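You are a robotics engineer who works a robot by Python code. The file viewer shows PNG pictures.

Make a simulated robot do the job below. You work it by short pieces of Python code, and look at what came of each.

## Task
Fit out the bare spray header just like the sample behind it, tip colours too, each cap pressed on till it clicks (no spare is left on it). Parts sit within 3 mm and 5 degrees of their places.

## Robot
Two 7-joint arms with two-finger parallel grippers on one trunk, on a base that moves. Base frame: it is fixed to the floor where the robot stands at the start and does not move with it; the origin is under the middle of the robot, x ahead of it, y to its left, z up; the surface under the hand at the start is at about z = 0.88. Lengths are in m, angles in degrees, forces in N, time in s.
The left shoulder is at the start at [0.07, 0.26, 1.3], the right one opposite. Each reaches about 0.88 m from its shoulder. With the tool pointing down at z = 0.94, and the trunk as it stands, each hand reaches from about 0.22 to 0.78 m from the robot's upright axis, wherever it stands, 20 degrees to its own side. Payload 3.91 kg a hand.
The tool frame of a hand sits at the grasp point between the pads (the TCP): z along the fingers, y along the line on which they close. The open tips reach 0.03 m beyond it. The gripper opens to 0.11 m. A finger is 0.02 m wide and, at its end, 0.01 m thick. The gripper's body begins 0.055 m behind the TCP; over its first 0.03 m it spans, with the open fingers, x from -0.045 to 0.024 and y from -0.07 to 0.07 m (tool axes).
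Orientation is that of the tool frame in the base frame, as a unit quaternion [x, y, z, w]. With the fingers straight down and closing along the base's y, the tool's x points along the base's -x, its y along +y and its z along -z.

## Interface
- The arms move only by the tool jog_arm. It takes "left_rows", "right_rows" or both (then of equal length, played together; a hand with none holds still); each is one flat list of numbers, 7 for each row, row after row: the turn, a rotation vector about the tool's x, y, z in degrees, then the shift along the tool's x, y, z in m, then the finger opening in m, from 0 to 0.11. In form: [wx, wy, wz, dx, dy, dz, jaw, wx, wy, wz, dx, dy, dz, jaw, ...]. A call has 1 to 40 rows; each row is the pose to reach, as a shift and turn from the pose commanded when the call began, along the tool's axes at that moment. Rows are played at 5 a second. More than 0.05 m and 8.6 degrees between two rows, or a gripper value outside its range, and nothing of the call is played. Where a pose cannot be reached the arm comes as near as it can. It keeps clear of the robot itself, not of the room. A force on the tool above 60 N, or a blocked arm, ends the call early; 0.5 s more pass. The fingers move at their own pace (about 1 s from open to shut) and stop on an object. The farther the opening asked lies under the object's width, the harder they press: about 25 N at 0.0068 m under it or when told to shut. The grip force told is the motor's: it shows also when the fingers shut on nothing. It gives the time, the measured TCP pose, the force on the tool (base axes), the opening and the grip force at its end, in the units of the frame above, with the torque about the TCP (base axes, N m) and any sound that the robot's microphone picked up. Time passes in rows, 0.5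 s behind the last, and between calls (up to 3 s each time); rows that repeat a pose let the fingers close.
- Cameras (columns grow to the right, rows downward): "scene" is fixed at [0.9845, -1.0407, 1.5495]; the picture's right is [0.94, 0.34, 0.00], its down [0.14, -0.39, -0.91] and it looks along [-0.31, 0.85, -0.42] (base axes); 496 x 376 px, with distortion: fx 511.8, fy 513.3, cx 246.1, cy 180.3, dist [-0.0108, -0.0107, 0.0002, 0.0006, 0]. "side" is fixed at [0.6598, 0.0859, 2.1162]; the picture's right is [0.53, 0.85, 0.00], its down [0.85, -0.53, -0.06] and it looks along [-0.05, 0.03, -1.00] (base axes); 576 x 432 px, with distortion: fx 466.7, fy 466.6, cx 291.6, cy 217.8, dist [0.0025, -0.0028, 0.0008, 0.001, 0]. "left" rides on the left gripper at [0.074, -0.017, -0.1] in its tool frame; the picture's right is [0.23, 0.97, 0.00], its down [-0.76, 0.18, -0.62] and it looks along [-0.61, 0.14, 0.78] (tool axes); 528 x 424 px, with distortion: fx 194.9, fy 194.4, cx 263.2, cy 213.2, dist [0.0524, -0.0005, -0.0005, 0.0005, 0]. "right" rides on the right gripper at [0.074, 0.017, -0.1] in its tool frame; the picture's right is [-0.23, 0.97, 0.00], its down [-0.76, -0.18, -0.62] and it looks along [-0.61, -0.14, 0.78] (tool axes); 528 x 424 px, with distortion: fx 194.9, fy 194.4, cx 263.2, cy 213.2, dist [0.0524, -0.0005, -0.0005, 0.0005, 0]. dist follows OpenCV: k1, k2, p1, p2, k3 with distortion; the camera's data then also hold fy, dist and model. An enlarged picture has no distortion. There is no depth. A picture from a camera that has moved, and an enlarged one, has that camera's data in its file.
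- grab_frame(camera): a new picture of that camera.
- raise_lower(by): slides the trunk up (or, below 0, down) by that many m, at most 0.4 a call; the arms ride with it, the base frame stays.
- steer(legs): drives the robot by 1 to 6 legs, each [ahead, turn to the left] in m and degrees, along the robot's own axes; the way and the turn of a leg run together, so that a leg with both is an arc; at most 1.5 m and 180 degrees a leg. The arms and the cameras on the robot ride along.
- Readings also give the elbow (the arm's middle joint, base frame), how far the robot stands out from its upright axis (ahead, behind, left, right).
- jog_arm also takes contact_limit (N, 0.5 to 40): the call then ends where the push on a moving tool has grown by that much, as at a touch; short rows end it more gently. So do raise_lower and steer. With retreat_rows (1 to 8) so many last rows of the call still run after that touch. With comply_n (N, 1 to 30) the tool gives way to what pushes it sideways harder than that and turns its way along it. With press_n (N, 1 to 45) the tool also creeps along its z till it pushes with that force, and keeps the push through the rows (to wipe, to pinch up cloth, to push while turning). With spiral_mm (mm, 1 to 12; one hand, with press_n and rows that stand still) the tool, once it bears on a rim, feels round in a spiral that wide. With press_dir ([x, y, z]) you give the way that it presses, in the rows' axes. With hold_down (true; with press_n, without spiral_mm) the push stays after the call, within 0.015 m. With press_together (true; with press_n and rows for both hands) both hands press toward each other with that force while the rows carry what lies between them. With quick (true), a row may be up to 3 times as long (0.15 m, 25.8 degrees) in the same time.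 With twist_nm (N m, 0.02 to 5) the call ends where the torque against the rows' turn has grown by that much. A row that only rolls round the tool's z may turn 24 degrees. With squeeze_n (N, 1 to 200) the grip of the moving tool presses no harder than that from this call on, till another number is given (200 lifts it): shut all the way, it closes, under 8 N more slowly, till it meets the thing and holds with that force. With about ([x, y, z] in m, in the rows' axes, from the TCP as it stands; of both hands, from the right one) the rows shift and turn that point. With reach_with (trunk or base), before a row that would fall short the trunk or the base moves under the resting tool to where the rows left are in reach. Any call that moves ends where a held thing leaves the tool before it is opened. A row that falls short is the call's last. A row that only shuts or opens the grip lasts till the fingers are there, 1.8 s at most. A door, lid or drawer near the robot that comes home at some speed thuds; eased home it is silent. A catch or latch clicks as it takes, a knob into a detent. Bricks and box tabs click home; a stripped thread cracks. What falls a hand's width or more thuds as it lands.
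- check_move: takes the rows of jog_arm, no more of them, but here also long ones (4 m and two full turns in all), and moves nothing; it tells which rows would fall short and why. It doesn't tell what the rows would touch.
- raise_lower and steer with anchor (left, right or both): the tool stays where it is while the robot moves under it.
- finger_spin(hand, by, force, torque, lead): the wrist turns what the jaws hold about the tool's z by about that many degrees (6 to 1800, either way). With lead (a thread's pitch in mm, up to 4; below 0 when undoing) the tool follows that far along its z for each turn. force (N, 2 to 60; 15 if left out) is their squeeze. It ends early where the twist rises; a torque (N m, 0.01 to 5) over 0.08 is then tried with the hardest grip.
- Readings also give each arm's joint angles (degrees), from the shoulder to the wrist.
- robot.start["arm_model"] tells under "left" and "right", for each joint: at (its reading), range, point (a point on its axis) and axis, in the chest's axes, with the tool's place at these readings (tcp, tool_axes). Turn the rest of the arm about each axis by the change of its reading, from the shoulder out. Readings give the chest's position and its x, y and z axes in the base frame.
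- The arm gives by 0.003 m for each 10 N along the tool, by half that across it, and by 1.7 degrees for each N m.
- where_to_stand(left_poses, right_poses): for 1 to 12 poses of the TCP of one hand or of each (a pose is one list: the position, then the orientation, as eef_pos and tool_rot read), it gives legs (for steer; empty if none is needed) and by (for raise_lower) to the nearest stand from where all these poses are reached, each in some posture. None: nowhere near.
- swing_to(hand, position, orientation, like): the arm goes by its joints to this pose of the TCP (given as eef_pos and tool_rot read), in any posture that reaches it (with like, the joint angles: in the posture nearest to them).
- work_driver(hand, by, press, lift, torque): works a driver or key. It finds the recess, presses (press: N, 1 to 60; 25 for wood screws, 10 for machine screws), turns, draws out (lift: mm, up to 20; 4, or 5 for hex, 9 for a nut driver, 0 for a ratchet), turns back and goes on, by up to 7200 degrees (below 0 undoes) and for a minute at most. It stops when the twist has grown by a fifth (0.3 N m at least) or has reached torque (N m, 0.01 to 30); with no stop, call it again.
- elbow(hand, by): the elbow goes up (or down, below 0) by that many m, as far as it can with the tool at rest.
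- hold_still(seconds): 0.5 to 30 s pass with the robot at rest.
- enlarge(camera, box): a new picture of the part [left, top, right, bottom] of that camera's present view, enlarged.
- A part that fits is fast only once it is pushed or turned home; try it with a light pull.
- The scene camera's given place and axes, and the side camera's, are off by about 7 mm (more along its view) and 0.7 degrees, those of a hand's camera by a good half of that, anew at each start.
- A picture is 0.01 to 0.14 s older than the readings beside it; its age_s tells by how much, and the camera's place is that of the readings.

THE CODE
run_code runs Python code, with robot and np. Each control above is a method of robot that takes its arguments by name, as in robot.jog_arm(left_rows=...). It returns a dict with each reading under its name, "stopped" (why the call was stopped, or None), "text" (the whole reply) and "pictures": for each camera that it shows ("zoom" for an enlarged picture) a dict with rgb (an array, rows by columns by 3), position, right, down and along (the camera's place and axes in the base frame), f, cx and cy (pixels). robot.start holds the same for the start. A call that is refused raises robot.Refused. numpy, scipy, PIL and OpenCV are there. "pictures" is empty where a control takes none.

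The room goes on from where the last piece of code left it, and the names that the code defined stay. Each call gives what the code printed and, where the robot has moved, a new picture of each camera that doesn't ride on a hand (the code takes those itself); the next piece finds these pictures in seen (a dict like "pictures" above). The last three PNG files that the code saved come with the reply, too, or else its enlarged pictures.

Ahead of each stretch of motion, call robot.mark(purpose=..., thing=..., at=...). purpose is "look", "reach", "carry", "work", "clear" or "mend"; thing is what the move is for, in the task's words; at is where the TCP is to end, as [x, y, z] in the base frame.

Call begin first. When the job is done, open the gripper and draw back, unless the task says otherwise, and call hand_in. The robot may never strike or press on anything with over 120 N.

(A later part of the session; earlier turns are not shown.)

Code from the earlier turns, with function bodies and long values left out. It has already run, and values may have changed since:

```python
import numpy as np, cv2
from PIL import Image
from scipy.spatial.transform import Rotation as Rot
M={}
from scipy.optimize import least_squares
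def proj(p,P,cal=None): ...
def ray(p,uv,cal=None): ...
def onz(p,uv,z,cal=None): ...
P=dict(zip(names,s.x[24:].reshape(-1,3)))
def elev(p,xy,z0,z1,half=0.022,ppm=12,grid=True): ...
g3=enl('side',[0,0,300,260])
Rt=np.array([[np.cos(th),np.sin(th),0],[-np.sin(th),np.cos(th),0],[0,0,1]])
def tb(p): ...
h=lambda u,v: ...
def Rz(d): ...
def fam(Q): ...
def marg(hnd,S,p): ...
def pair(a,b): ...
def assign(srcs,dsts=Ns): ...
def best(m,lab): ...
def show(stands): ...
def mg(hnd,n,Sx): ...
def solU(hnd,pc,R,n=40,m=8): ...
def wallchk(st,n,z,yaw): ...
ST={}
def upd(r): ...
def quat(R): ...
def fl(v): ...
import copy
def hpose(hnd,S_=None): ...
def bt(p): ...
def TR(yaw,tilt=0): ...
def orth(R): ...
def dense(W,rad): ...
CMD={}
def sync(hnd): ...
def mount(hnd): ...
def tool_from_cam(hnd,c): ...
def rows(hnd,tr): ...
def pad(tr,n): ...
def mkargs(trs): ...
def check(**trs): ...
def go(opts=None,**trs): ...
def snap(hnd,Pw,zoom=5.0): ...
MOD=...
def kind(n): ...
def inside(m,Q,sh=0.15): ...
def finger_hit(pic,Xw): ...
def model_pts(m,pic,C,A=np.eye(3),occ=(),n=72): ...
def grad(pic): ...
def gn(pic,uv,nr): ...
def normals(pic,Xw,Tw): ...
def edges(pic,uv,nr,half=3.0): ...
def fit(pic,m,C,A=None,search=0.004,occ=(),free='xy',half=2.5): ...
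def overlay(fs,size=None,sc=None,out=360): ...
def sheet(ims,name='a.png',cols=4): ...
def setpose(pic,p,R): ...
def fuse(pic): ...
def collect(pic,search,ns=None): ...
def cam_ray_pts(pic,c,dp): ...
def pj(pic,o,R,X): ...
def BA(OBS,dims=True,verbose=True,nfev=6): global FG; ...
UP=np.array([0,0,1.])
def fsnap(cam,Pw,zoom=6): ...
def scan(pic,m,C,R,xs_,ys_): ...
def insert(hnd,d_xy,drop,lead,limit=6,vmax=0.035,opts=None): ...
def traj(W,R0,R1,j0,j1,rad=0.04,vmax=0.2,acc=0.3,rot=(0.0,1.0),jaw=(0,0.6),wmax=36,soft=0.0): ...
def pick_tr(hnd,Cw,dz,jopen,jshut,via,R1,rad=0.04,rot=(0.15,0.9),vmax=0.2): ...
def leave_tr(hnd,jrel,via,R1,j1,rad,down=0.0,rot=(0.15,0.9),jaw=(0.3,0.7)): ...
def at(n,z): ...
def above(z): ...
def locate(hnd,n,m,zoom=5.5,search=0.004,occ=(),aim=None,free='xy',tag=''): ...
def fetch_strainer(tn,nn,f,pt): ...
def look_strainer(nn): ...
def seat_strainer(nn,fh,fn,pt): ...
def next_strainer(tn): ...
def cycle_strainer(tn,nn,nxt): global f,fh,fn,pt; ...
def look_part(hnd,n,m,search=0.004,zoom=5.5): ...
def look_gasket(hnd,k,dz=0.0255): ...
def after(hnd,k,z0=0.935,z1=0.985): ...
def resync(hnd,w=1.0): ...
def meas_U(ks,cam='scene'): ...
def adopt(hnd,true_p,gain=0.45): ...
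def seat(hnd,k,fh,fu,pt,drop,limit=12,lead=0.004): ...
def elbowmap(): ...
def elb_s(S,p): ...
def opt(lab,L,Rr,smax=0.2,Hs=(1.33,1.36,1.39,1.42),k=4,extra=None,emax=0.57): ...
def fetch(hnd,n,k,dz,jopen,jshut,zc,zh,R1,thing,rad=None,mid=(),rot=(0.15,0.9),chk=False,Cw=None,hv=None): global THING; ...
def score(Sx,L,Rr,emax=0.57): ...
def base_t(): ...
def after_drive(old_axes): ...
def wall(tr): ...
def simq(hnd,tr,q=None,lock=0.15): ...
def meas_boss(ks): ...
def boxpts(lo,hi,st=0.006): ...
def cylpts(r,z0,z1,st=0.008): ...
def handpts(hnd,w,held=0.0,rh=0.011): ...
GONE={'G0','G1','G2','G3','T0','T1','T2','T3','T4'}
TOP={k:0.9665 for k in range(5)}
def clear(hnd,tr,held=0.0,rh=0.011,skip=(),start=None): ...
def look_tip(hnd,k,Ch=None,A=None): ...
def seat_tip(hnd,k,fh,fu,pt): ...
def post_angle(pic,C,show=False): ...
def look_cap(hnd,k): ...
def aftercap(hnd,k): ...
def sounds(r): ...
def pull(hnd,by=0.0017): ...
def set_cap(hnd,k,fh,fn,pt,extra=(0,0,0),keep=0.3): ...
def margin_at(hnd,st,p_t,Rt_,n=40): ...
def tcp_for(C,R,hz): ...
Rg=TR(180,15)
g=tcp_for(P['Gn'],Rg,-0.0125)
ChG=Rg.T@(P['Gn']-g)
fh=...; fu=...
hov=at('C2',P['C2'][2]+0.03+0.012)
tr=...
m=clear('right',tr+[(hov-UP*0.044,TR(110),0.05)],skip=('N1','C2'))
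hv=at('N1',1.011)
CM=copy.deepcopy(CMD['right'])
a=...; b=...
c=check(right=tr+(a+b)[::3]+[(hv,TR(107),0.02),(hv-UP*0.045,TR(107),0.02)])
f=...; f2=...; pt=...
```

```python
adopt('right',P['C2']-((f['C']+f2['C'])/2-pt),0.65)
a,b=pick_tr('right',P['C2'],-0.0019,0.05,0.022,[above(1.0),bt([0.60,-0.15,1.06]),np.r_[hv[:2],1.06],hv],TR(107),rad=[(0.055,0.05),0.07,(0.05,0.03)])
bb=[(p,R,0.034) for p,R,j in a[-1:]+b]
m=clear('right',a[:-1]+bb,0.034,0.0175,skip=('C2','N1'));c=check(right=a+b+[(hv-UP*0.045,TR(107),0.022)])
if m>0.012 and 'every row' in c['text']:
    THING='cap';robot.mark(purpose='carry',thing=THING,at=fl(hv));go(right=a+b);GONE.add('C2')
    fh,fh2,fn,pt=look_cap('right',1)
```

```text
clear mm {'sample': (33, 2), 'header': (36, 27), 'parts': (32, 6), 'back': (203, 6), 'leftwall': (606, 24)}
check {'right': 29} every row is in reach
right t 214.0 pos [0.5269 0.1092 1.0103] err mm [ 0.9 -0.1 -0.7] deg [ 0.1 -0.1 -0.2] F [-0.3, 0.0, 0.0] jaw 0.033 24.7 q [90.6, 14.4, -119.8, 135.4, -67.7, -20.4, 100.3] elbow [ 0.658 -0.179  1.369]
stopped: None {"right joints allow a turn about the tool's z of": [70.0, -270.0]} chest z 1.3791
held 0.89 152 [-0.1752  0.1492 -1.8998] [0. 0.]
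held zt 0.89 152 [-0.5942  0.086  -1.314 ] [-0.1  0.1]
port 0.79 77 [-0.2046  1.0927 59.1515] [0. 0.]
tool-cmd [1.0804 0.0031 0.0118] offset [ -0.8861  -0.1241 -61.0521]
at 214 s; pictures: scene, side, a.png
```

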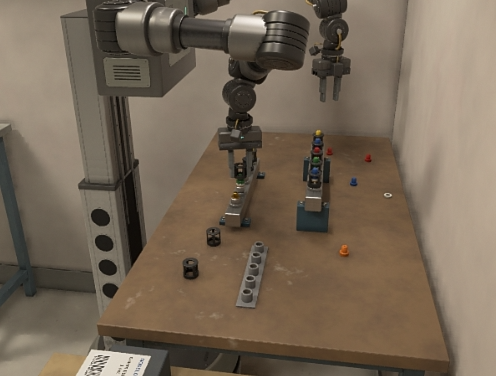

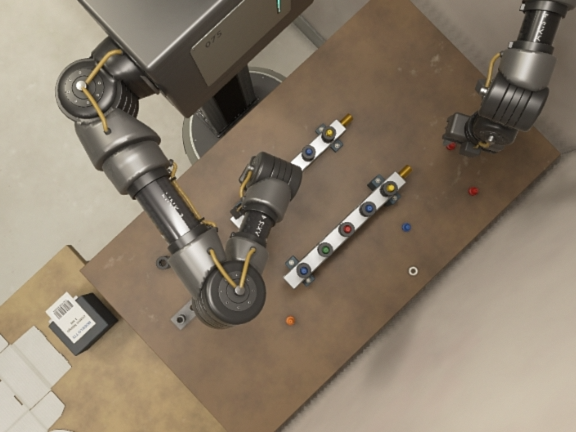

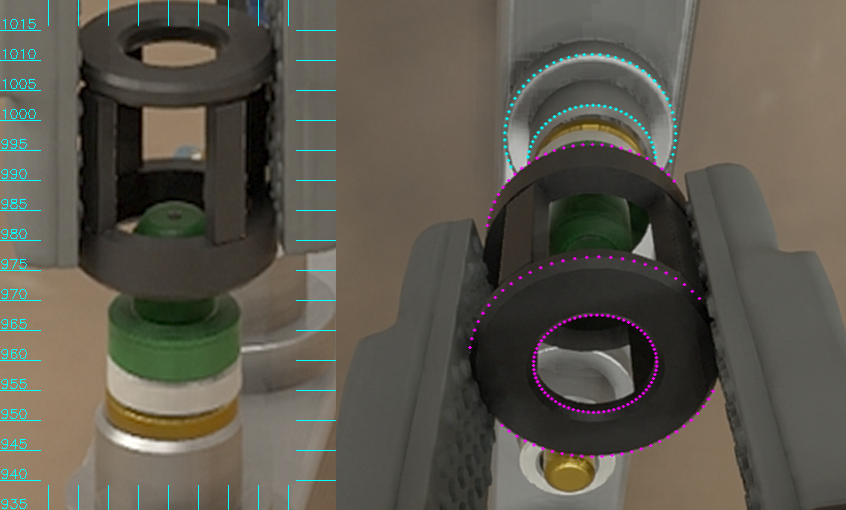

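```python
fh['C']=fh['C']+bt([0,0.0003,-0.0006])
print(set_cap('right',1,fh,fn,pt,(0,0,0),keep=0.2))
```

```text
right t 216.2 pos [0.5262 0.1091 0.9729] err mm [-0.   0.1  1.3] deg [ 0.1 -0.1 -0.2] F [-0.4, -0.6, 3.4] jaw 0.033 24.9 q [84.9, 15.0, -121.7, 130.4, -66.7, -24.8, 95.1] elbow [ 0.657 -0.182  1.33 ]
stopped: None {"right joints allow a turn about the tool's z of": [70.0, -260.0]} chest z 1.3792
right t 217.2 pos [0.5257 0.1083 0.9712] err mm [-0.5 -0.7  7.6] deg [ 0.2  0.  -0.2] F [0.3, -3.1, 24.1] jaw 0.033 25.8 q [84.6, 15.3, -121.6, 130.0, -66.6, -24.8, 94.4] elbow [ 0.656 -0.183  1.328]
stopped: None {"right joints allow a turn about the tool's z of": [80.0, -260.0], 'heard': 'snap'} chest z 1.3789
right t 218.1 pos [0.5257 0.1084 0.9712] err mm [-0.5 -0.6 -2.6] deg [ 0.2  0.  -0.2] F [-0.8, 1.0, -6.5] jaw 0.033 25.1 q [84.7, 15.1, -121.5, 130.4, -66.8, -24.9, 95.1] elbow [ 0.657 -0.179  1.327]
stopped: None {"right joints allow a turn about the tool's z of": [70.0, -260.0]} chest z 1.377
[]
cap in hand 0.7 [-0.6702  0.0128 -1.1966] top z 0.9733511613040644
True
at 218 s; pictures: scene, side, a.png
```

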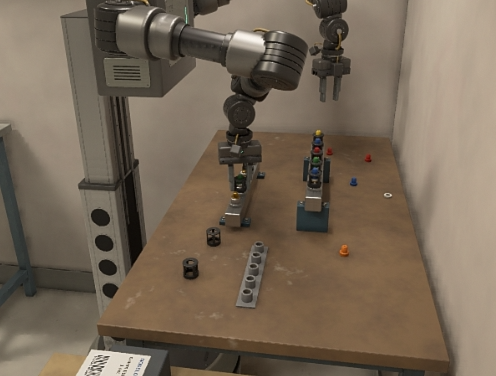

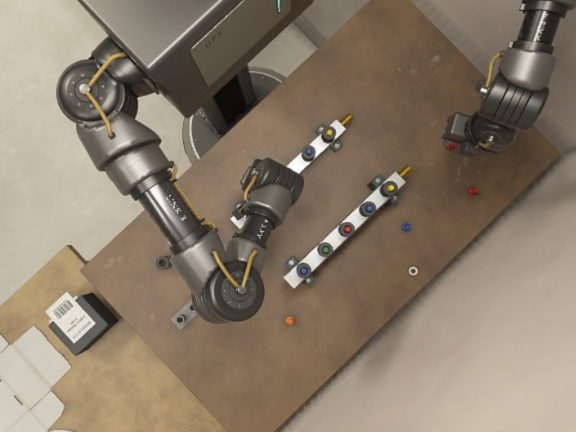

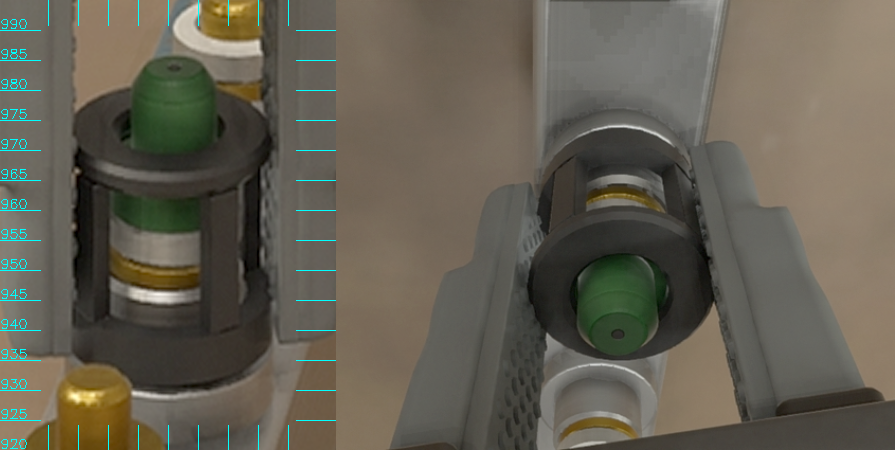

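```python
a0,s0,ps0=base_t()
parkR=bt(np.array([a0,s0,0])+Rz(ps0)@np.array([0.41,-0.32,1.07]))
p0,R0,j0=CMD['right']
trR=[(p0,R0,0.048)]+traj([p0,np.r_[p0[:2],1.055],parkR],R0,R0,0.048,0.052,rad=[(0.03,0.06)])
m=clear('right',trR,skip=('N1',));c=check(right=trR)
if m>0.012 and 'every row' in c['text']:
    robot.mark(purpose='clear',thing='cap',at=fl(parkR));go(right=trR)
    oldax=copy.deepcopy(ST['chest axes']);b0=np.array([*ST['robot x, y, heading'][:2],0])
    robot.mark(purpose='reach',thing='far gasket (turn toward it)',at=fl(b0+Rz(-26.5)@(CMD['left'][0]-b0)))
    r=upd(robot.steer(legs=[[0,-26.5]]));print(r['stopped'],r['t'],base_t(),tb(r['left_eef_pos']),tb(r['right_eef_pos']),tb(r['left_elbow']))
    after_drive(oldax)
```

```text
clear mm {'sample': (86, 12), 'header': (12, 0), 'parts': (134, 9), 'back': (309, 13), 'leftwall': (606, 0)}
check {'right': 14} every row is in reach
at 218 s; pictures: scene, side
```

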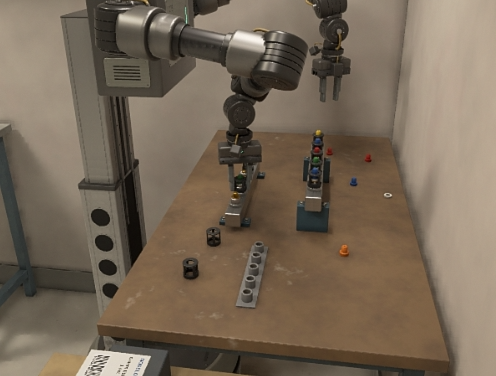

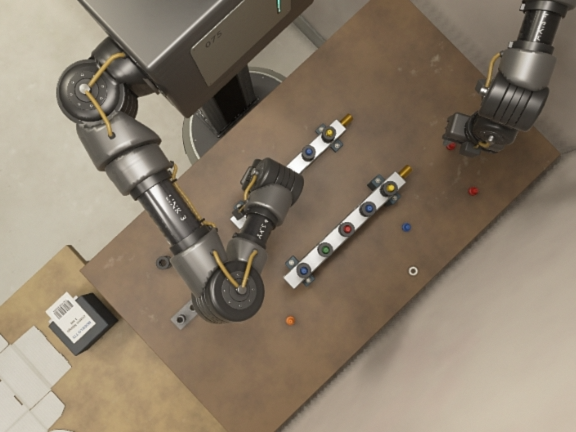

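```python
robot.mark(purpose='clear',thing='cap',at=fl(parkR));go(right=trR)
oldax=copy.deepcopy(ST['chest axes']);b0=np.array([*ST['robot x, y, heading'][:2],0])
robot.mark(purpose='reach',thing='far gasket (turn toward it)',at=fl(b0+Rz(-26.5)@(CMD['left'][0]-b0)))
r=upd(robot.steer(legs=[[0,-26.5]]));print(r['stopped'],r['t'],base_t(),tb(r['left_eef_pos']),tb(r['right_eef_pos']),tb(r['left_elbow']))
after_drive(oldax)
R=Rt@CMD['left'][1];print('left yaw',np.degrees(np.arctan2(-R[1,0],-R[0,0])))
Rg=TR(-15,5);hov=tcp_for(P['G4'],Rg,0.014);g=tcp_for(P['G4'],Rg,-0.0039)
p0,R0,j0=CMD['left']
tr=traj([p0,np.r_[hov[:2],1.10]-bt([0.02,0,0]),np.r_[hov[:2],0.99],hov],R0,Rg,j0,0.04,rad=[(0.06,0.06),0.03],rot=(0,0.7),soft=2.5)
m=clear('left',tr+[(g,Rg,0.036)],skip=('G4',));o,_=simq('left',tr+[(g,Rg,0.036)]);print(np.round(o[[0,5,-2,-1]],2));c=check(left=tr+[(g,Rg,0.036)])
```

```text
right t 222.3 pos [ 0.6488 -0.0437  1.0689] err mm [ 1.4 -2.3 -1.1] deg [ 0.3 -0.2 -0.3] F [-0.1, 0.6, -0.1] jaw 0.0519 0.2 q [103.1, 49.0, -120.3, 126.7, -68.2, -4.9, 58.0] elbow [ 0.553 -0.376  1.424]
stopped: None {"right joints allow a turn about the tool's z of": [110.0, -230.0]} chest z 1.3765
None 224.2 (np.float64(0.21707120926983547), np.float64(0.1486356959351666), np.float64(-27.184929144011836)) [0.8059 0.0975 1.1205] [ 0.4365 -0.3237  1.069 ] [0.7633 0.3177 1.4632]
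left [-0.2095  0.2246 -0.2567]
right [ 0.1939 -0.138  -0.2343]
left yaw -87.21330296603855
clear mm {'sample': (59, 0), 'header': (250, 0), 'parts': (83, 18), 'back': (5, 18), 'leftwall': (459, 4)}
[[ 106.32   26.57 -117.9    95.99  -68.15   12.34   99.46    0.32    0.4     0.  ]
 [ 102.11   28.81 -118.02   79.82  -68.17   12.58  114.77    0.33    0.41    0.  ]
 [  80.4    21.6  -117.92   50.13  -56.05    8.6   136.91    0.29    0.37    0.02]
 [  78.32   20.18 -118.63   46.65  -54.42    9.5   135.93    0.28    0.36    0.02]]
check {'left': 19} every row is in reach
at 224 s; pictures: scene, side
```

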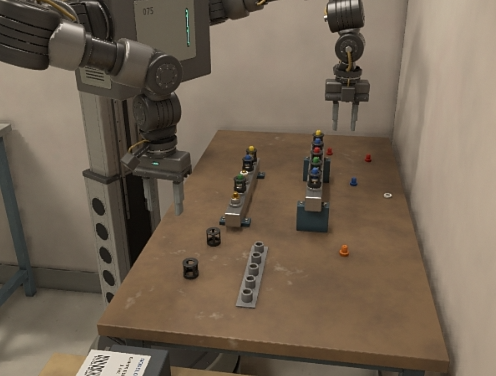

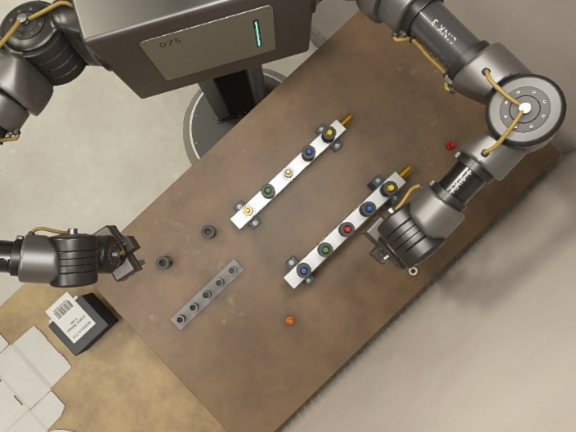

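```python
for uv in [(1315,3),(1308,80),(1301,148)]:
    o,d=ray(M['scene'],uv);o=tb(o);d=tb(d);print([np.round(o+d*(s_-o[1])/d[1],4) for s_ in (0.67,0.68,0.69)])
for uv in [(912,0),(1068,162)]:print('left wall foot',tb(onz(g3,h(*uv),0.0)))
for uv in [(2217,715),(1280,1622),(2000,2)]:print('table edge',tb(onz(M['side'],uv,0.8805)))
Rg=TR(-12,6);hov=tcp_for(P['G4'],Rg,0.014);g=tcp_for(P['G4'],Rg,-0.0037)
tr=traj([p0,np.r_[hov[:2],1.10]-bt([0.025,0,0]),np.r_[hov[:2],0.98]-bt([0.004,0,0]),hov],R0,Rg,j0,0.04,rad=[(0.06,0.06),0.03],rot=(0,0.7),soft=2.5)
m=clear('left',tr+[(g,Rg,0.036)],skip=('G4',))
```

```text
[array([1.0094, 0.67  , 0.9383]), array([1.0107, 0.68  , 0.9351]), array([1.0121, 0.69  , 0.9319])]
[array([1.0107, 0.67  , 0.8875]), array([1.012, 0.68 , 0.884]), array([1.0134, 0.69  , 0.8805])]
[array([1.0113, 0.67  , 0.8416]), array([1.0127, 0.68  , 0.8379]), array([1.014 , 0.69  , 0.8342])]
left wall foot [-0.2144  0.6644  0.    ]
left wall foot [0.1018 0.6638 0.    ]
table edge [0.9947 0.4875 0.8805]
table edge [ 0.9948 -0.0917  0.8805]
table edge [0.6985 0.6441 0.8805]
clear mm {'sample': (59, 0), 'header': (250, 0), 'parts': (81, 18), 'back': (8, 18), 'leftwall': (459, 4)}
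at 224 s; pictures: none, as the robot has not moved
```

```python
c=check(left=tr+[(g,Rg,0.036)])
if 'every row' in c['text']:
    robot.mark(purpose='reach',thing='gasket',at=fl(hov));r=go(left=tr)
    f,f2,pt=look_part('left','G4',MOD['G'],search=0.005)
    zs=snap('scene',bt([0.93,0.137,1.02]),2.6)
    Image.fromarray(np.hstack([overlay(f,out=375),zs['rgb']])).save('a.png')
```

```text
check {'left': 19} every row is in reach
left t 228.1 pos [0.8934 0.321  0.929 ] err mm [-1.6 -3.2 -1. ] deg [-0.1  0.2 -0.2] F [-0.3, 0.0, 1.0] jaw 0.0393 0.0 q [79.8, 21.5, -116.1, 50.3, -56.7, 6.5, 139.2] elbow [0.761 0.286 1.298]
stopped: None {"left joints allow a turn about the tool's z of": [330.0, -310.0]} chest z 1.3783
0.99 181 [-0.5079  2.1029 43.3502] tool-cmd [-2.1517 -1.6638 -0.7583]
0.98 181 [-0.2991  2.0523 42.9257] tool-cmd [-1.896  -1.6673 -1.1595]
at 228 s; pictures: scene, side, a.png
```

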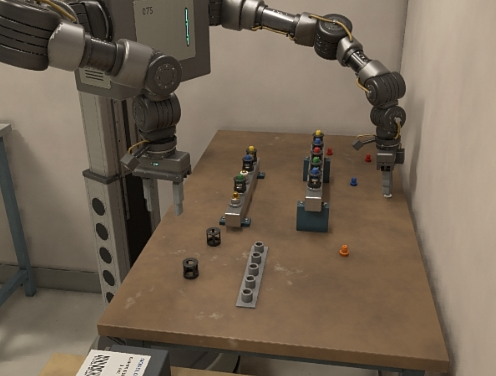

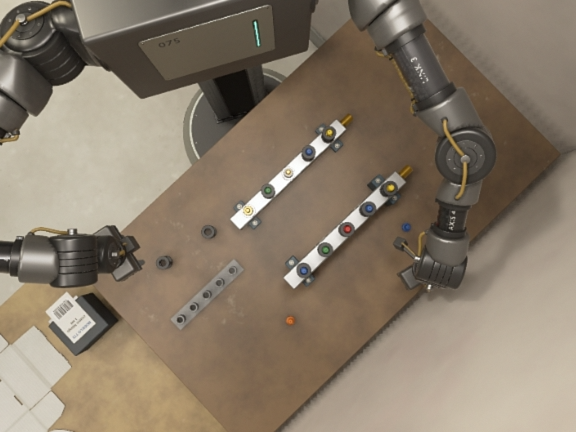

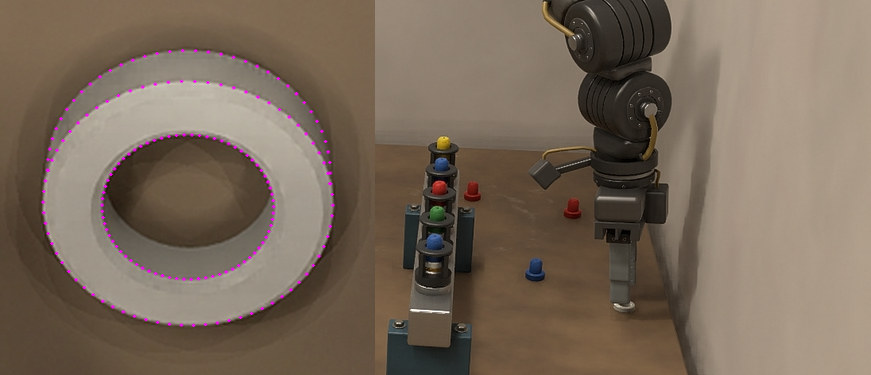

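```python
adopt('left',P['G4']-((f['C']+f2['C'])/2-pt),0.8)
Rp=TR(-90,6);hv=tcp_for(at('U0',0.9772),Rp,-0.0037)
a,b=pick_tr('left',g,0.0,0.036,0.0155,[lambda q:np.r_[q[:2],1.11]-bt([0.012,0,0]),bt([0.68,0.0,1.12]),np.r_[hv[:2],1.07],hv],Rp,rad=[(0.09,0.09),0.07,(0.05,0.05)],rot=(0.25,0.85))
m=clear('left',a+b,0.032,skip=('G4','N0'));c=check(left=a+b+[(hv-UP*0.017,Rp,0.0155)])
ChG=Rg.T@(P['G4']-g)
def look_gasket(hnd,k,Ch):
    z,pt,Rtl=locate(hnd,'U%d'%k,None,aim=CMD[hnd][0]+CMD[hnd][1]@[0,0,0.04]);I3=np.eye(3)
    fh=fit(z,MOD['G'],pt+Rtl@Ch,search=0.0025);fh2=fit(z,MOD['G'],fh['C'],search=0,free='xyzt');occ=[(MOD['G'],fh['C'],I3)]
    fn=fit(z,MOD['N'],P['N%d'%k],search=0.003,occ=occ+[(MOD['T'],P['U%d'%k],I3)])
    fu=fit(z,MOD['U'],fn['C']+[0,0,0.0142],search=0.0012,occ=occ)
    for lab,q in(('held',fh),('held zt',fh2),('port',fn),('strainer',fu)):print(lab,round(q['q'],2),q['n'],(q['C']-pt)@Rtl*1000,np.round(np.degrees(tb(q['A'][:,2])[:2]),1))
    print('tool-cmd',tb(P['N%d'%k]-(fn['C']-pt)-CMD[hnd][0])*1000,'offset',tb(fu['C']-fh['C'])*1000,tb(fu['C']-fh2['C'])*1000)
    zs=snap('scene',P['U%d'%k]+[0,0,0.005],8)
    Image.fromarray(np.hstack([elev(zs,P['U%d'%k][:2],0.945,0.995,ppm=8),overlay([fh,fn,fu],out=400)])).save('a.png')
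    return fh,fh2,fn,fu,pt
if m>0.006 and 'every row' in c['text']:
    THING='gasket';robot.mark(purpose='carry',thing=THING,at=fl(hv));go(left=a+b);GONE.add('G4')
    fh,fh2,fn,fu,pt=look_gasket('left',0,ChG);print(ChG)
```

```text
clear mm {'sample': (42, 21), 'header': (38, 33), 'parts': (81, 3), 'back': (8, 3), 'leftwall': (464, 5)}
check {'left': 35} every row is in reach
left t 235.8 pos [0.5396 0.0444 1.0067] err mm [-0.2  0.3  3.4] deg [-0.   0.1  0. ] F [0.1, -0.2, -0.3] jaw 0.0208 19.9 q [89.0, -7.0, -112.7, 104.7, -64.0, -10.8, 137.0] elbow [0.695 0.116 1.358]
stopped: None {"left joints allow a turn about the tool's z of": [320.0, -40.0]} chest z 1.3793
held 0.89 139 [-0.9516 -0.3754 26.3819] [0. 0.]
held zt 0.9 139 [-0.8381 -0.4208 26.1712] [-0.   0.8]
port 0.78 92 [ 2.3051 -0.1433 53.0666] [0. 0.]
strainer 0.72 192 [ 1.3159  0.0471 38.891 ] [0. 0.]
tool-cmd [-0.0087  0.1764  1.5132] offset [  0.3562   0.9416 -12.6801] [  0.4006   0.8066 -12.8779]
[-0.0004  0.      0.0263]
at 236 s; pictures: scene, side, a.png
```

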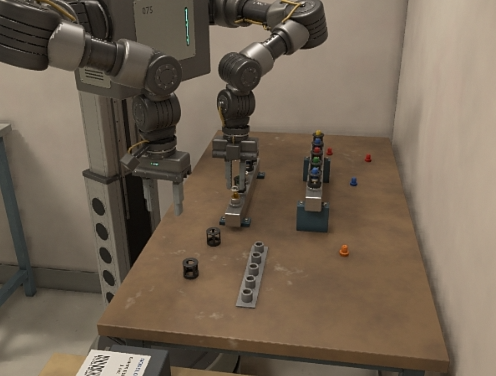

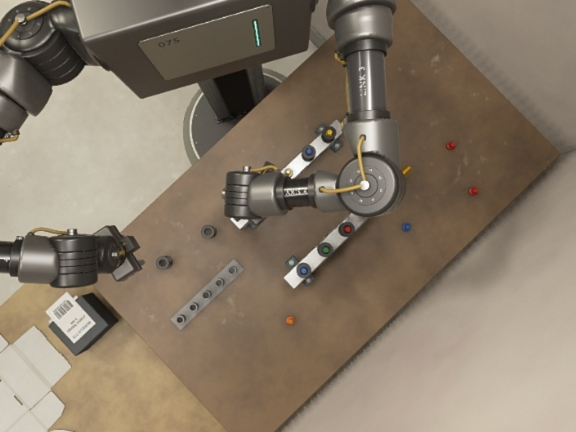

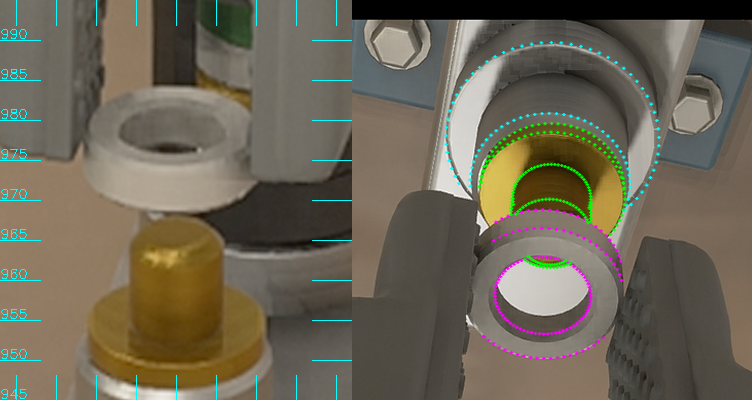

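```python
fu['C']=fu['C']+bt([0.0001,-0.0004,0])
r=seat('left',0,fh,fu,pt,0.0133+0.0057+0.0006)
Image.fromarray(after('left',0)).save('a.png')
```

```text
left t 237.1 pos [0.5381 0.0443 0.9875] err mm [-2.1 -0.4  2.3] deg [-0.   0.1  0. ] F [-0.5, 0.0, 0.5] jaw 0.0208 19.6 q [86.7, -7.4, -114.1, 102.7, -63.1, -12.4, 135.4] elbow [0.692 0.115 1.345]
stopped: None {"left joints allow a turn about the tool's z of": [320.0, -40.0]} chest z 1.3793
at 237 s; pictures: scene, side, a.png
```

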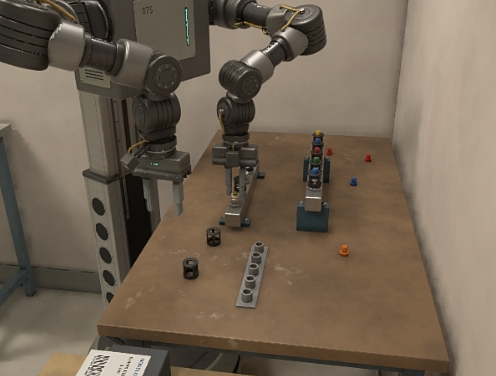

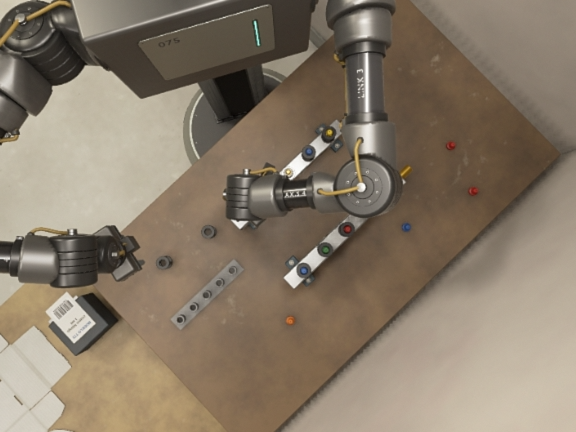

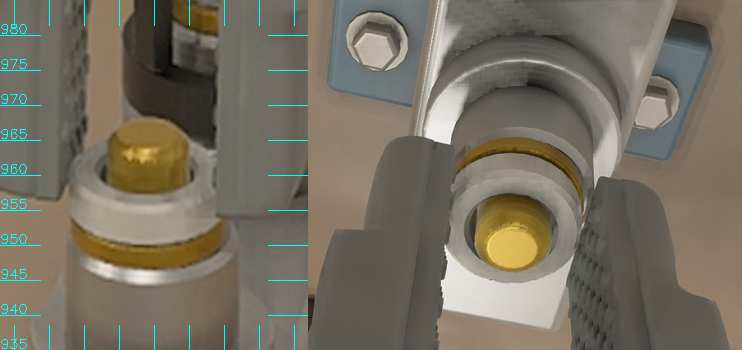

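```python
CMD['left'][0]=CMD['left'][0]+bt([-0.0005,0,0.0007])
hov=at('B2',P['B2'][2]+0.03+0.012)
tr=leave_tr('left',0.034,[above(1.09),bt([0.72,0.10,1.125]),at('B2',1.10),hov],TR(-90),0.032,[(0.045,0.06),0.06,(0.06,0.08)])
m=clear('left',tr+[(hov-UP*0.027,TR(-90),0.03)],skip=('N0','B2'));wall(tr);c=check(left=tr+[(hov-UP*0.027,TR(-90),0.03)])
if m>0.011 and 'every row' in c['text']:
    robot.mark(purpose='reach',thing='blue tip',at=fl(hov));r=go(left=tr)
    f,f2,pt=look_part('left','B2',MOD['tip'],search=0.005)
    sheet([overlay(f,out=220)]+meas_boss([0,2]))
```

```text
clear mm {'sample': (21, 28), 'header': (23, 0), 'parts': (95, 0), 'back': (85, 22), 'leftwall': (368, 21)}
elbow s max 0.411 camera s max 0.305 camera a max 0.833
check {'left': 29} every row is in reach
left t 243.3 pos [0.7911 0.3696 0.9442] err mm [-0.6 -1.6 -1.1] deg [-0.4  0.3 -0.3] F [-0.6, 0.4, -0.2] jaw 0.0315 0.1 q [86.1, 36.3, -121.1, 84.1, -56.3, 0.4, 75.3] elbow [0.773 0.384 1.34 ]
stopped: None {"left joints allow a turn about the tool's z of": [250.0, -100.0]} chest z 1.3784
0.91 148 [ 0.2975  1.9988 41.3062] tool-cmd [-1.7726 -0.1128 -0.6825]
0.88 148 [ 0.9064  1.8759 39.9594] tool-cmd [-1.6609 -0.7281 -2.0274]
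0 port [ 0.06 -0.58  0.  ] boss 0.74 [-0.74  0.    0.  ]
2 port [ 0.28 -1.11  0.  ] boss 0.72 [-0.52 -0.37  0.  ]
at 243 s; pictures: scene, side, a.png
```

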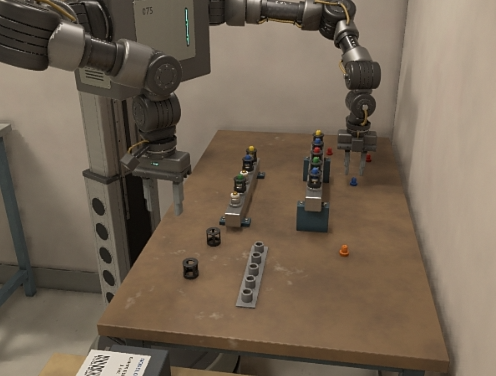

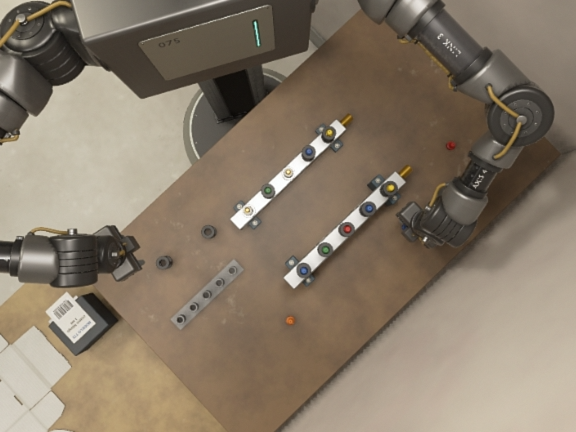

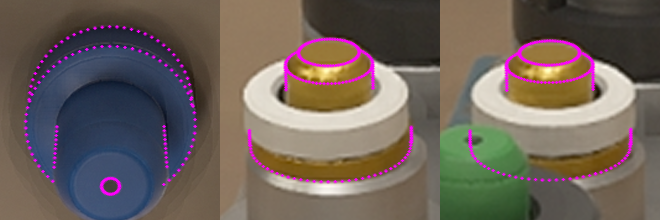

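```python
CMD['left'][1]=Rot.from_rotvec(np.radians([-0.14,0.18,-0.24])).as_matrix()@CMD['left'][1]
CMD['right'][1]=Rot.from_rotvec(np.radians([0.2,-0.15,-0.22])).as_matrix()@CMD['right'][1]
adopt('left',P['B2']-((f['C']*0.7+f2['C']*0.3)-pt),0.7)
hv=at('U0',1.010)
a,b=pick_tr('left',P['B2'],0.0155,0.03,0.008,[above(1.12),bt([0.68,0.07,1.125]),np.r_[hv[:2],1.08],hv],TR(-90),rad=[(0.09,0.06),0.06,(0.06,0.05)])
m=clear('left',a+b,0.039,skip=('B2','N0'));c=check(left=a+b)
if m>0.012 and 'every row' in c['text']:
    THING='blue tip';robot.mark(purpose='carry',thing=THING,at=fl(hv));go(left=a+b);GONE.add('B2')
    fh,fn,fu,pt=look_tip('left',0)
```

```text
clear mm {'sample': (22, 4), 'header': (39, 31), 'parts': (106, 31), 'back': (84, 4), 'leftwall': (368, 4)}
check {'left': 32} every row is in reach
left t 250.7 pos [0.5409 0.0409 1.0095] err mm [ 1.6  0.1 -0.5] deg [-0.   0.2  0. ] F [-0.5, -0.5, 0.0] jaw 0.0129 16.2 q [91.3, -11.0, -113.5, 99.5, -66.2, -2.4, 136.7] elbow [0.675 0.093 1.373]
stopped: None {"left joints allow a turn about the tool's z of": [320.0, -40.0]} chest z 1.3756
held 0.94 69 [ 0.1929 -0.2644 15.501 ] [0. 0.]
held zt 0.9 80 [ 3.7073 -1.0767  9.7598] [-0.5  3. ]
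port 0.79 90 [ 0.9801 -0.92   57.5441] [0. 0.]
tool-cmd [ 1.8579 -1.0122 -0.625 ] offset [ -1.5396   0.8113 -27.8401]
scene: offset 0.94 [ -1.5893   0.7575 -27.8401]
at 251 s; pictures: scene, side, a.png
```

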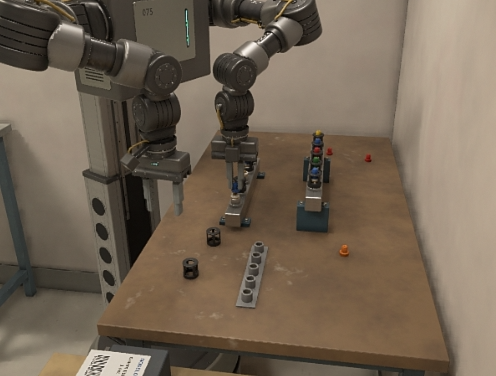

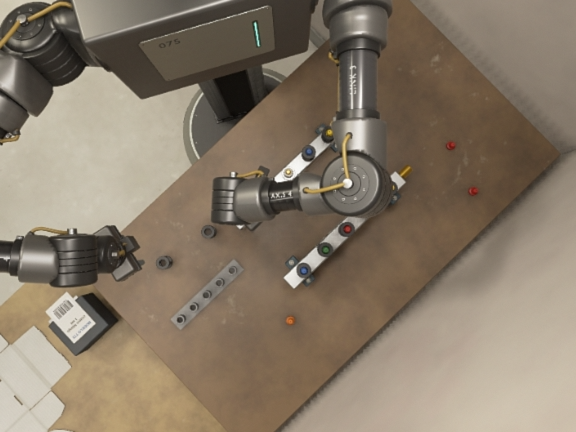

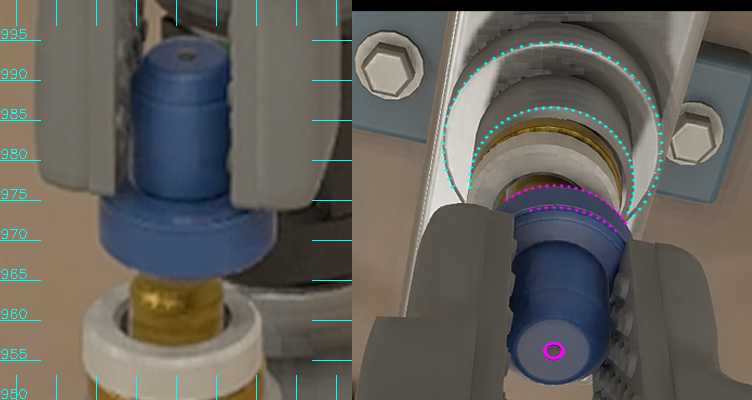

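```python
fh['C']=fh['C']+bt([0.0001,-0.0001,0])
r=seat_tip('left',0,fh,fu,pt)
```

```text
left t 251.8 pos [0.5391 0.0405 0.9996] err mm [-0.  -0.3  1.3] deg [-0.1  0.1  0. ] F [0.8, 0.1, 2.2] jaw 0.0129 16.8 q [90.1, -11.2, -114.3, 98.9, -65.8, -3.6, 136.4] elbow [0.674 0.094 1.364]
stopped: None {"left joints allow a turn about the tool's z of": [320.0, -40.0]} chest z 1.3757
at 252 s; pictures: scene, side, a.png
```

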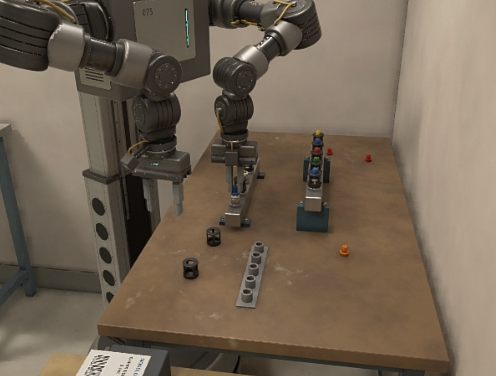

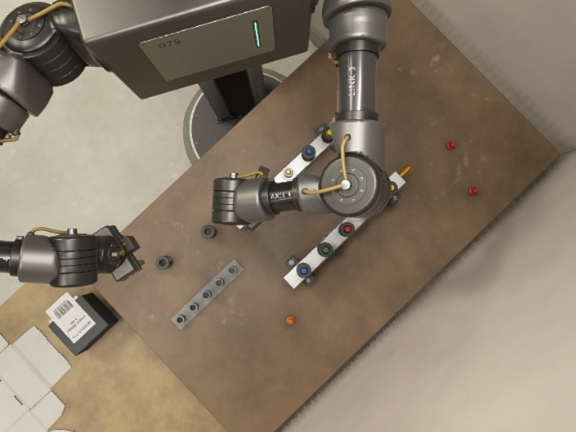

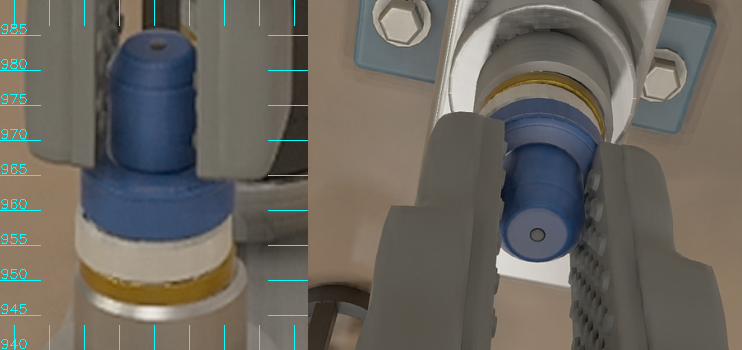

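```python
TOP[0]=0.984
hov=at('R2',P['R2'][2]+0.03+0.012)
trL=leave_tr('left',0.028,[above(1.09),bt([0.76,0.15,1.125]),bt([0.895,0.35,1.04]),at('R2',0.985),hov],TR(-70),0.032,[(0.04,0.06),0.08,0.06,0.025])
m=clear('left',trL+[(hov-UP*0.027,TR(-70),0.03)],skip=('N0','R2'));wall(trL);o,_=simq('left',trL);print(o[:,7].max(),o[:,8].max())
hovR=at('C1',P['C1'][2]+0.03+0.012);p0,R0,j0=CMD['right']
trR=traj([p0,at('C1',1.02),hovR],R0,TR(90),j0,0.052,rad=0.04,soft=2.5,vmax=0.1)
m2=clear('right',trR,skip=('C1',));c=check(left=trL+[(hov-UP*0.027,TR(-70),0.03)],right=trR+[(hovR-UP*0.044,TR(90),0.05)])
if min(m,m2)>0.011 and o[:,8].max()<0.645 and 'every row' in c['text']:
    robot.mark(purpose='reach',thing='red tip',at=fl(hov));r=go(left=trL,right=trR)
    f,f2,pt=look_part('left','R2',MOD['tip'],search=0.005)
    sheet([overlay(f,out=260)])
```

```text
clear mm {'sample': (36, 15), 'header': (36, 0), 'parts': (92, 28), 'back': (32, 25), 'leftwall': (178, 28)}
elbow s max 0.52 camera s max 0.489 camera a max 0.853
0.5149107535290107 0.5946296063410119
clear mm {'sample': (260, 9), 'header': (182, 9), 'parts': (111, 9), 'back': (454, 7), 'leftwall': (927, 5)}
check {'left': 29, 'right': 11} every row is in reach
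left t 257.8 pos [0.8053 0.5741 0.9456] err mm [0.6 0.4 0.3] deg [-0.1  0.2  0. ] F [-0.2, -0.4, 0.3] jaw 0.0322 0.0 q [86.3, 55.4, -123.5, 75.0, -54.1, 7.1, 69.4] elbow [0.74  0.504 1.34 ]
right t 257.8 pos [ 0.5344 -0.2186  0.958 ] err mm [-0.8 -1.6  0.4] deg [0.3 0.  0.2] F [0.5, 0.6, 0.1] jaw 0.0519 0.0 q [88.2, 40.0, -122.7, 108.4, -57.6, -11.3, 38.4] elbow [ 0.329 -0.453  1.351]
stopped: None {"left joints allow a turn about the tool's z of": [250.0, -110.0], "right joints allow a turn about the tool's z of": [130.0, -210.0]} chest z 1.3761
0.88 148 [-0.589   0.9162 41.8686] tool-cmd [-0.8877  0.3213 -0.1279]
0.92 148 [-0.1483  0.8407 40.8838] tool-cmd [-0.6699 -0.0688 -1.1129]
at 258 s; pictures: scene, side, a.png
```

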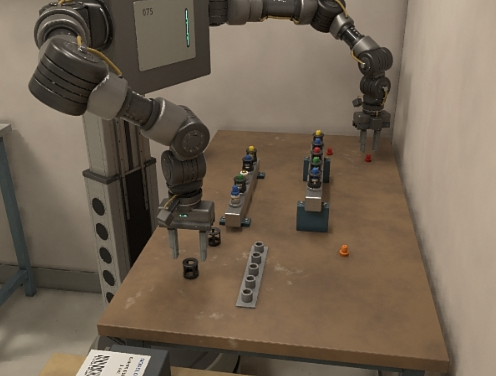

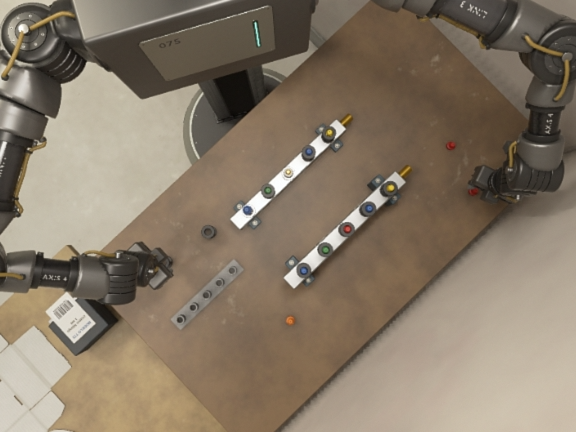

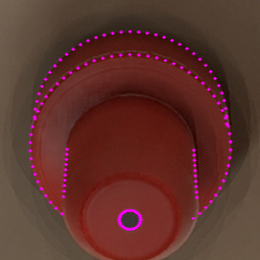

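```python
adopt('left',P['R2']-((f['C']*0.6+f2['C']*0.4)-pt),0.55)
hv=at('U2',1.010)
a,b=pick_tr('left',P['R2'],0.0155,0.03,0.008,[above(0.99),bt([0.82,0.24,1.12]),bt([0.67,0.12,1.12]),np.r_[hv[:2],1.06],hv],TR(-100),rad=[(0.045,0.05),0.07,0.06,(0.05,0.035)])
m=clear('left',a+b,0.039,skip=('R2','N2'));o,_=simq('left',a+b);print(o[:,7].max(),o[:,8].max());c=check(left=a+b+[(hv-UP*0.012,TR(-100),0.008)])
if m>0.012 and o[:,8].max()<0.645 and 'every row' in c['text']:
    THING='red tip';robot.mark(purpose='carry',thing=THING,at=fl(hv));go(left=a+b);GONE.add('R2')
    fh,fn,fu,pt=look_tip('left',2)
```

```text
clear mm {'sample': (37, 19), 'header': (39, 30), 'parts': (92, 4), 'back': (32, 4), 'leftwall': (178, 0)}
0.5195191463983352 0.5974741582118437
check {'left': 32} every row is in reach
left t 264.9 pos [0.5101 0.1761 1.0102] err mm [-1.3 -1.3  0.2] deg [-0.1 -0.1  0. ] F [-0.5, 0.4, 0.2] jaw 0.0135 15.7 q [90.4, 2.8, -115.9, 128.6, -69.0, -15.5, 139.9] elbow [0.728 0.167 1.365]
stopped: None {"left joints allow a turn about the tool's z of": [310.0, -30.0]} chest z 1.3745
held 0.8 69 [-0.0146 -0.2714 15.4997] [0. 0.]
held zt 0.92 78 [ 2.8748 -1.1266 10.84  ] [-1.5  2.8]
port 0.6 93 [ 1.3773  0.416  58.0706] [0. 0.]
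tool-cmd [-0.1951 -0.9702 -0.0546] offset [  0.4476   0.9537 -28.3711]
scene: offset 0.88 [ -0.1212  -1.1621 -28.3711]
at 265 s; pictures: scene, side, a.png
```

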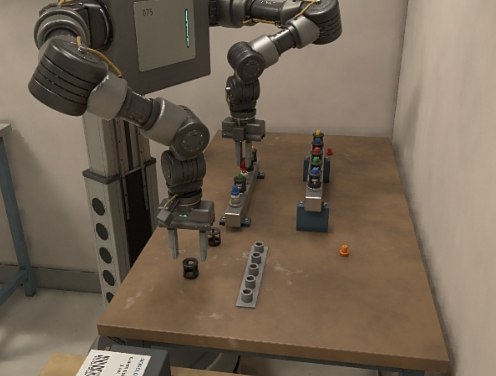

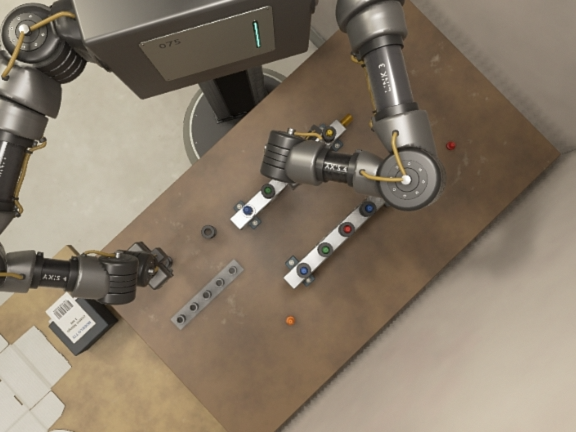

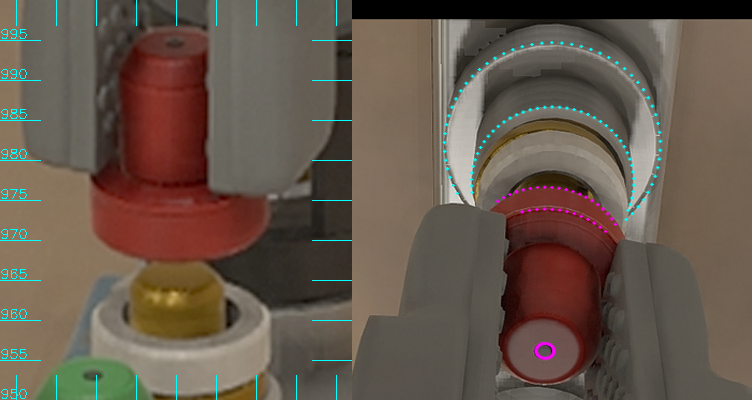

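```python
mt=dict(sol=MOD['tip']['sol'],cir=[(1.1,-0.2),(11.05,-16.2),(10.95,-22.7)],lin=[(7,-15,-4),(11,-22,-17)])
z=fuse(snap('left',CMD['left'][0]-UP*0.04,4.4));pt,Rtl=tool_from_cam('left',z);zs=snap('scene',P['U2']+[0,0,0.015],9);I3=np.eye(3)
occ=[(MOD['tip'],fh['C'],I3),(MOD['boss'],P['U2'],I3)]
fn=fit(z,MOD['N'],P['N2'],search=0.003,occ=occ);fs=fit(zs,mt,fh['C'],search=0.002,free='xyt');fhh=fit(z,mt,pt+Rtl@[0,-0.0003,0.0155],search=0.002,free='xyt')
def f(x):
    dt=x[:3]/1000;C=fh['C']+x[3:6]/1000;A=Rot.from_rotvec(np.radians([x[6],x[7],0])).as_matrix()
    r=[((proj(z,P['N2']-dt+fn['X']/1000)-fn['E'])*fn['nr']).sum(1)*fn['w']*0.5,
       ((proj(z,C-dt+fhh['X']@A.T/1000)-fhh['E'])*fhh['nr']).sum(1)*fhh['w']*0.5,
       ((proj(zs,C+bt([0.0001,-0.0005,0])+fs['X']@A.T/1000)-fs['E'])*fs['nr']).sum(1)*fs['w']*0.5,x[:3]/0.6]
    return np.concatenate(r)
s=least_squares(f,np.zeros(8),loss='soft_l1',f_scale=0.5);x=s.x;C=fh['C']+x[3:6]/1000;A=Rot.from_rotvec(np.radians([x[6],x[7],0])).as_matrix()
print('tool corr',tb(x[:3]),'tilt',np.degrees(tb(A[:,2])[:2]),'top',tb(C)*1000,'in tool',(C-pt-x[:3]/1000)@Rtl*1000)
bot=C-A[:,2]*0.0227;print('boss - bottom of tip',tb(P['U2']-bot)*1000,'tool-cmd',tb(pt+x[:3]/1000-CMD['left'][0])*1000)
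fhh.update(C=C-x[:3]/1000,A=A);fs.update(C=C+bt([0.0001,-0.0005,0]),A=A);fn.update(C=P['N2']-x[:3]/1000)
sheet([overlay([fhh,fn],out=480),overlay(fs,out=480)])
```

```text
tool corr [ 0.2849 -0.1373  0.5987] tilt [-2.6741  0.8099] top [536.1704  70.695  995.1882] in tool [ 0.2477 -0.4254 15.3005]
boss - bottom of tip [-0.5916  0.7466 -6.4409] tool-cmd [-0.1084 -0.7272  0.4895]
at 265 s; pictures: a.png
```

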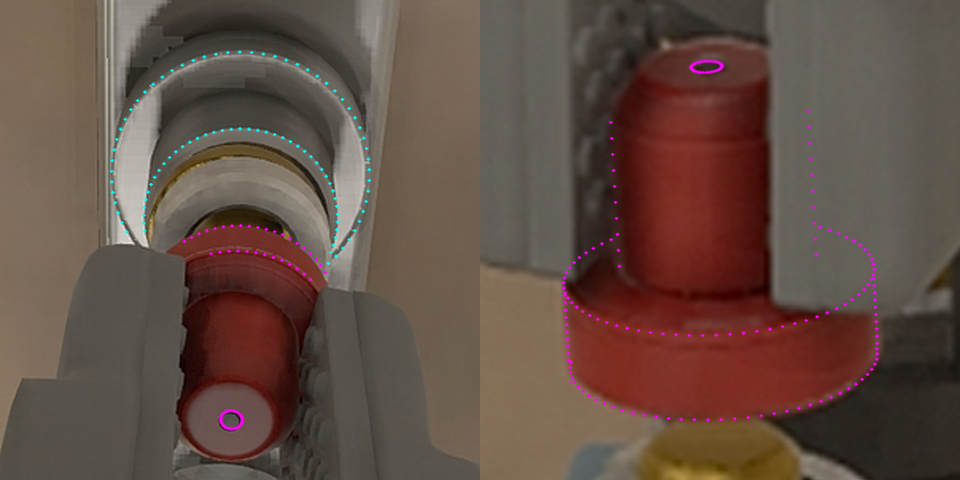

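```python
CMD['left'][0]=CMD['left'][0]+bt([-0.0001,-0.0005,0.0003])
r=insert('left',bt([-0.0005,0.00055,0]),0.0120,0.004,limit=12)
if r['stopped']:resync('left')
Image.fromarray(after('left',2,0.94,0.99)).save('a.png')
```

```text
left t 265.9 pos [0.512  0.1772 1.    ] err mm [ 1.2 -0.2  1.7] deg [-0. -0.  0.] F [-0.4, 0.3, 2.3] jaw 0.0134 15.7 q [88.9, 2.9, -116.8, 127.5, -68.8, -16.9, 138.8] elbow [0.728 0.168 1.352]
stopped: None {"left joints allow a turn about the tool's z of": [310.0, -30.0]} chest z 1.3745
at 266 s; pictures: scene, side, a.png
```

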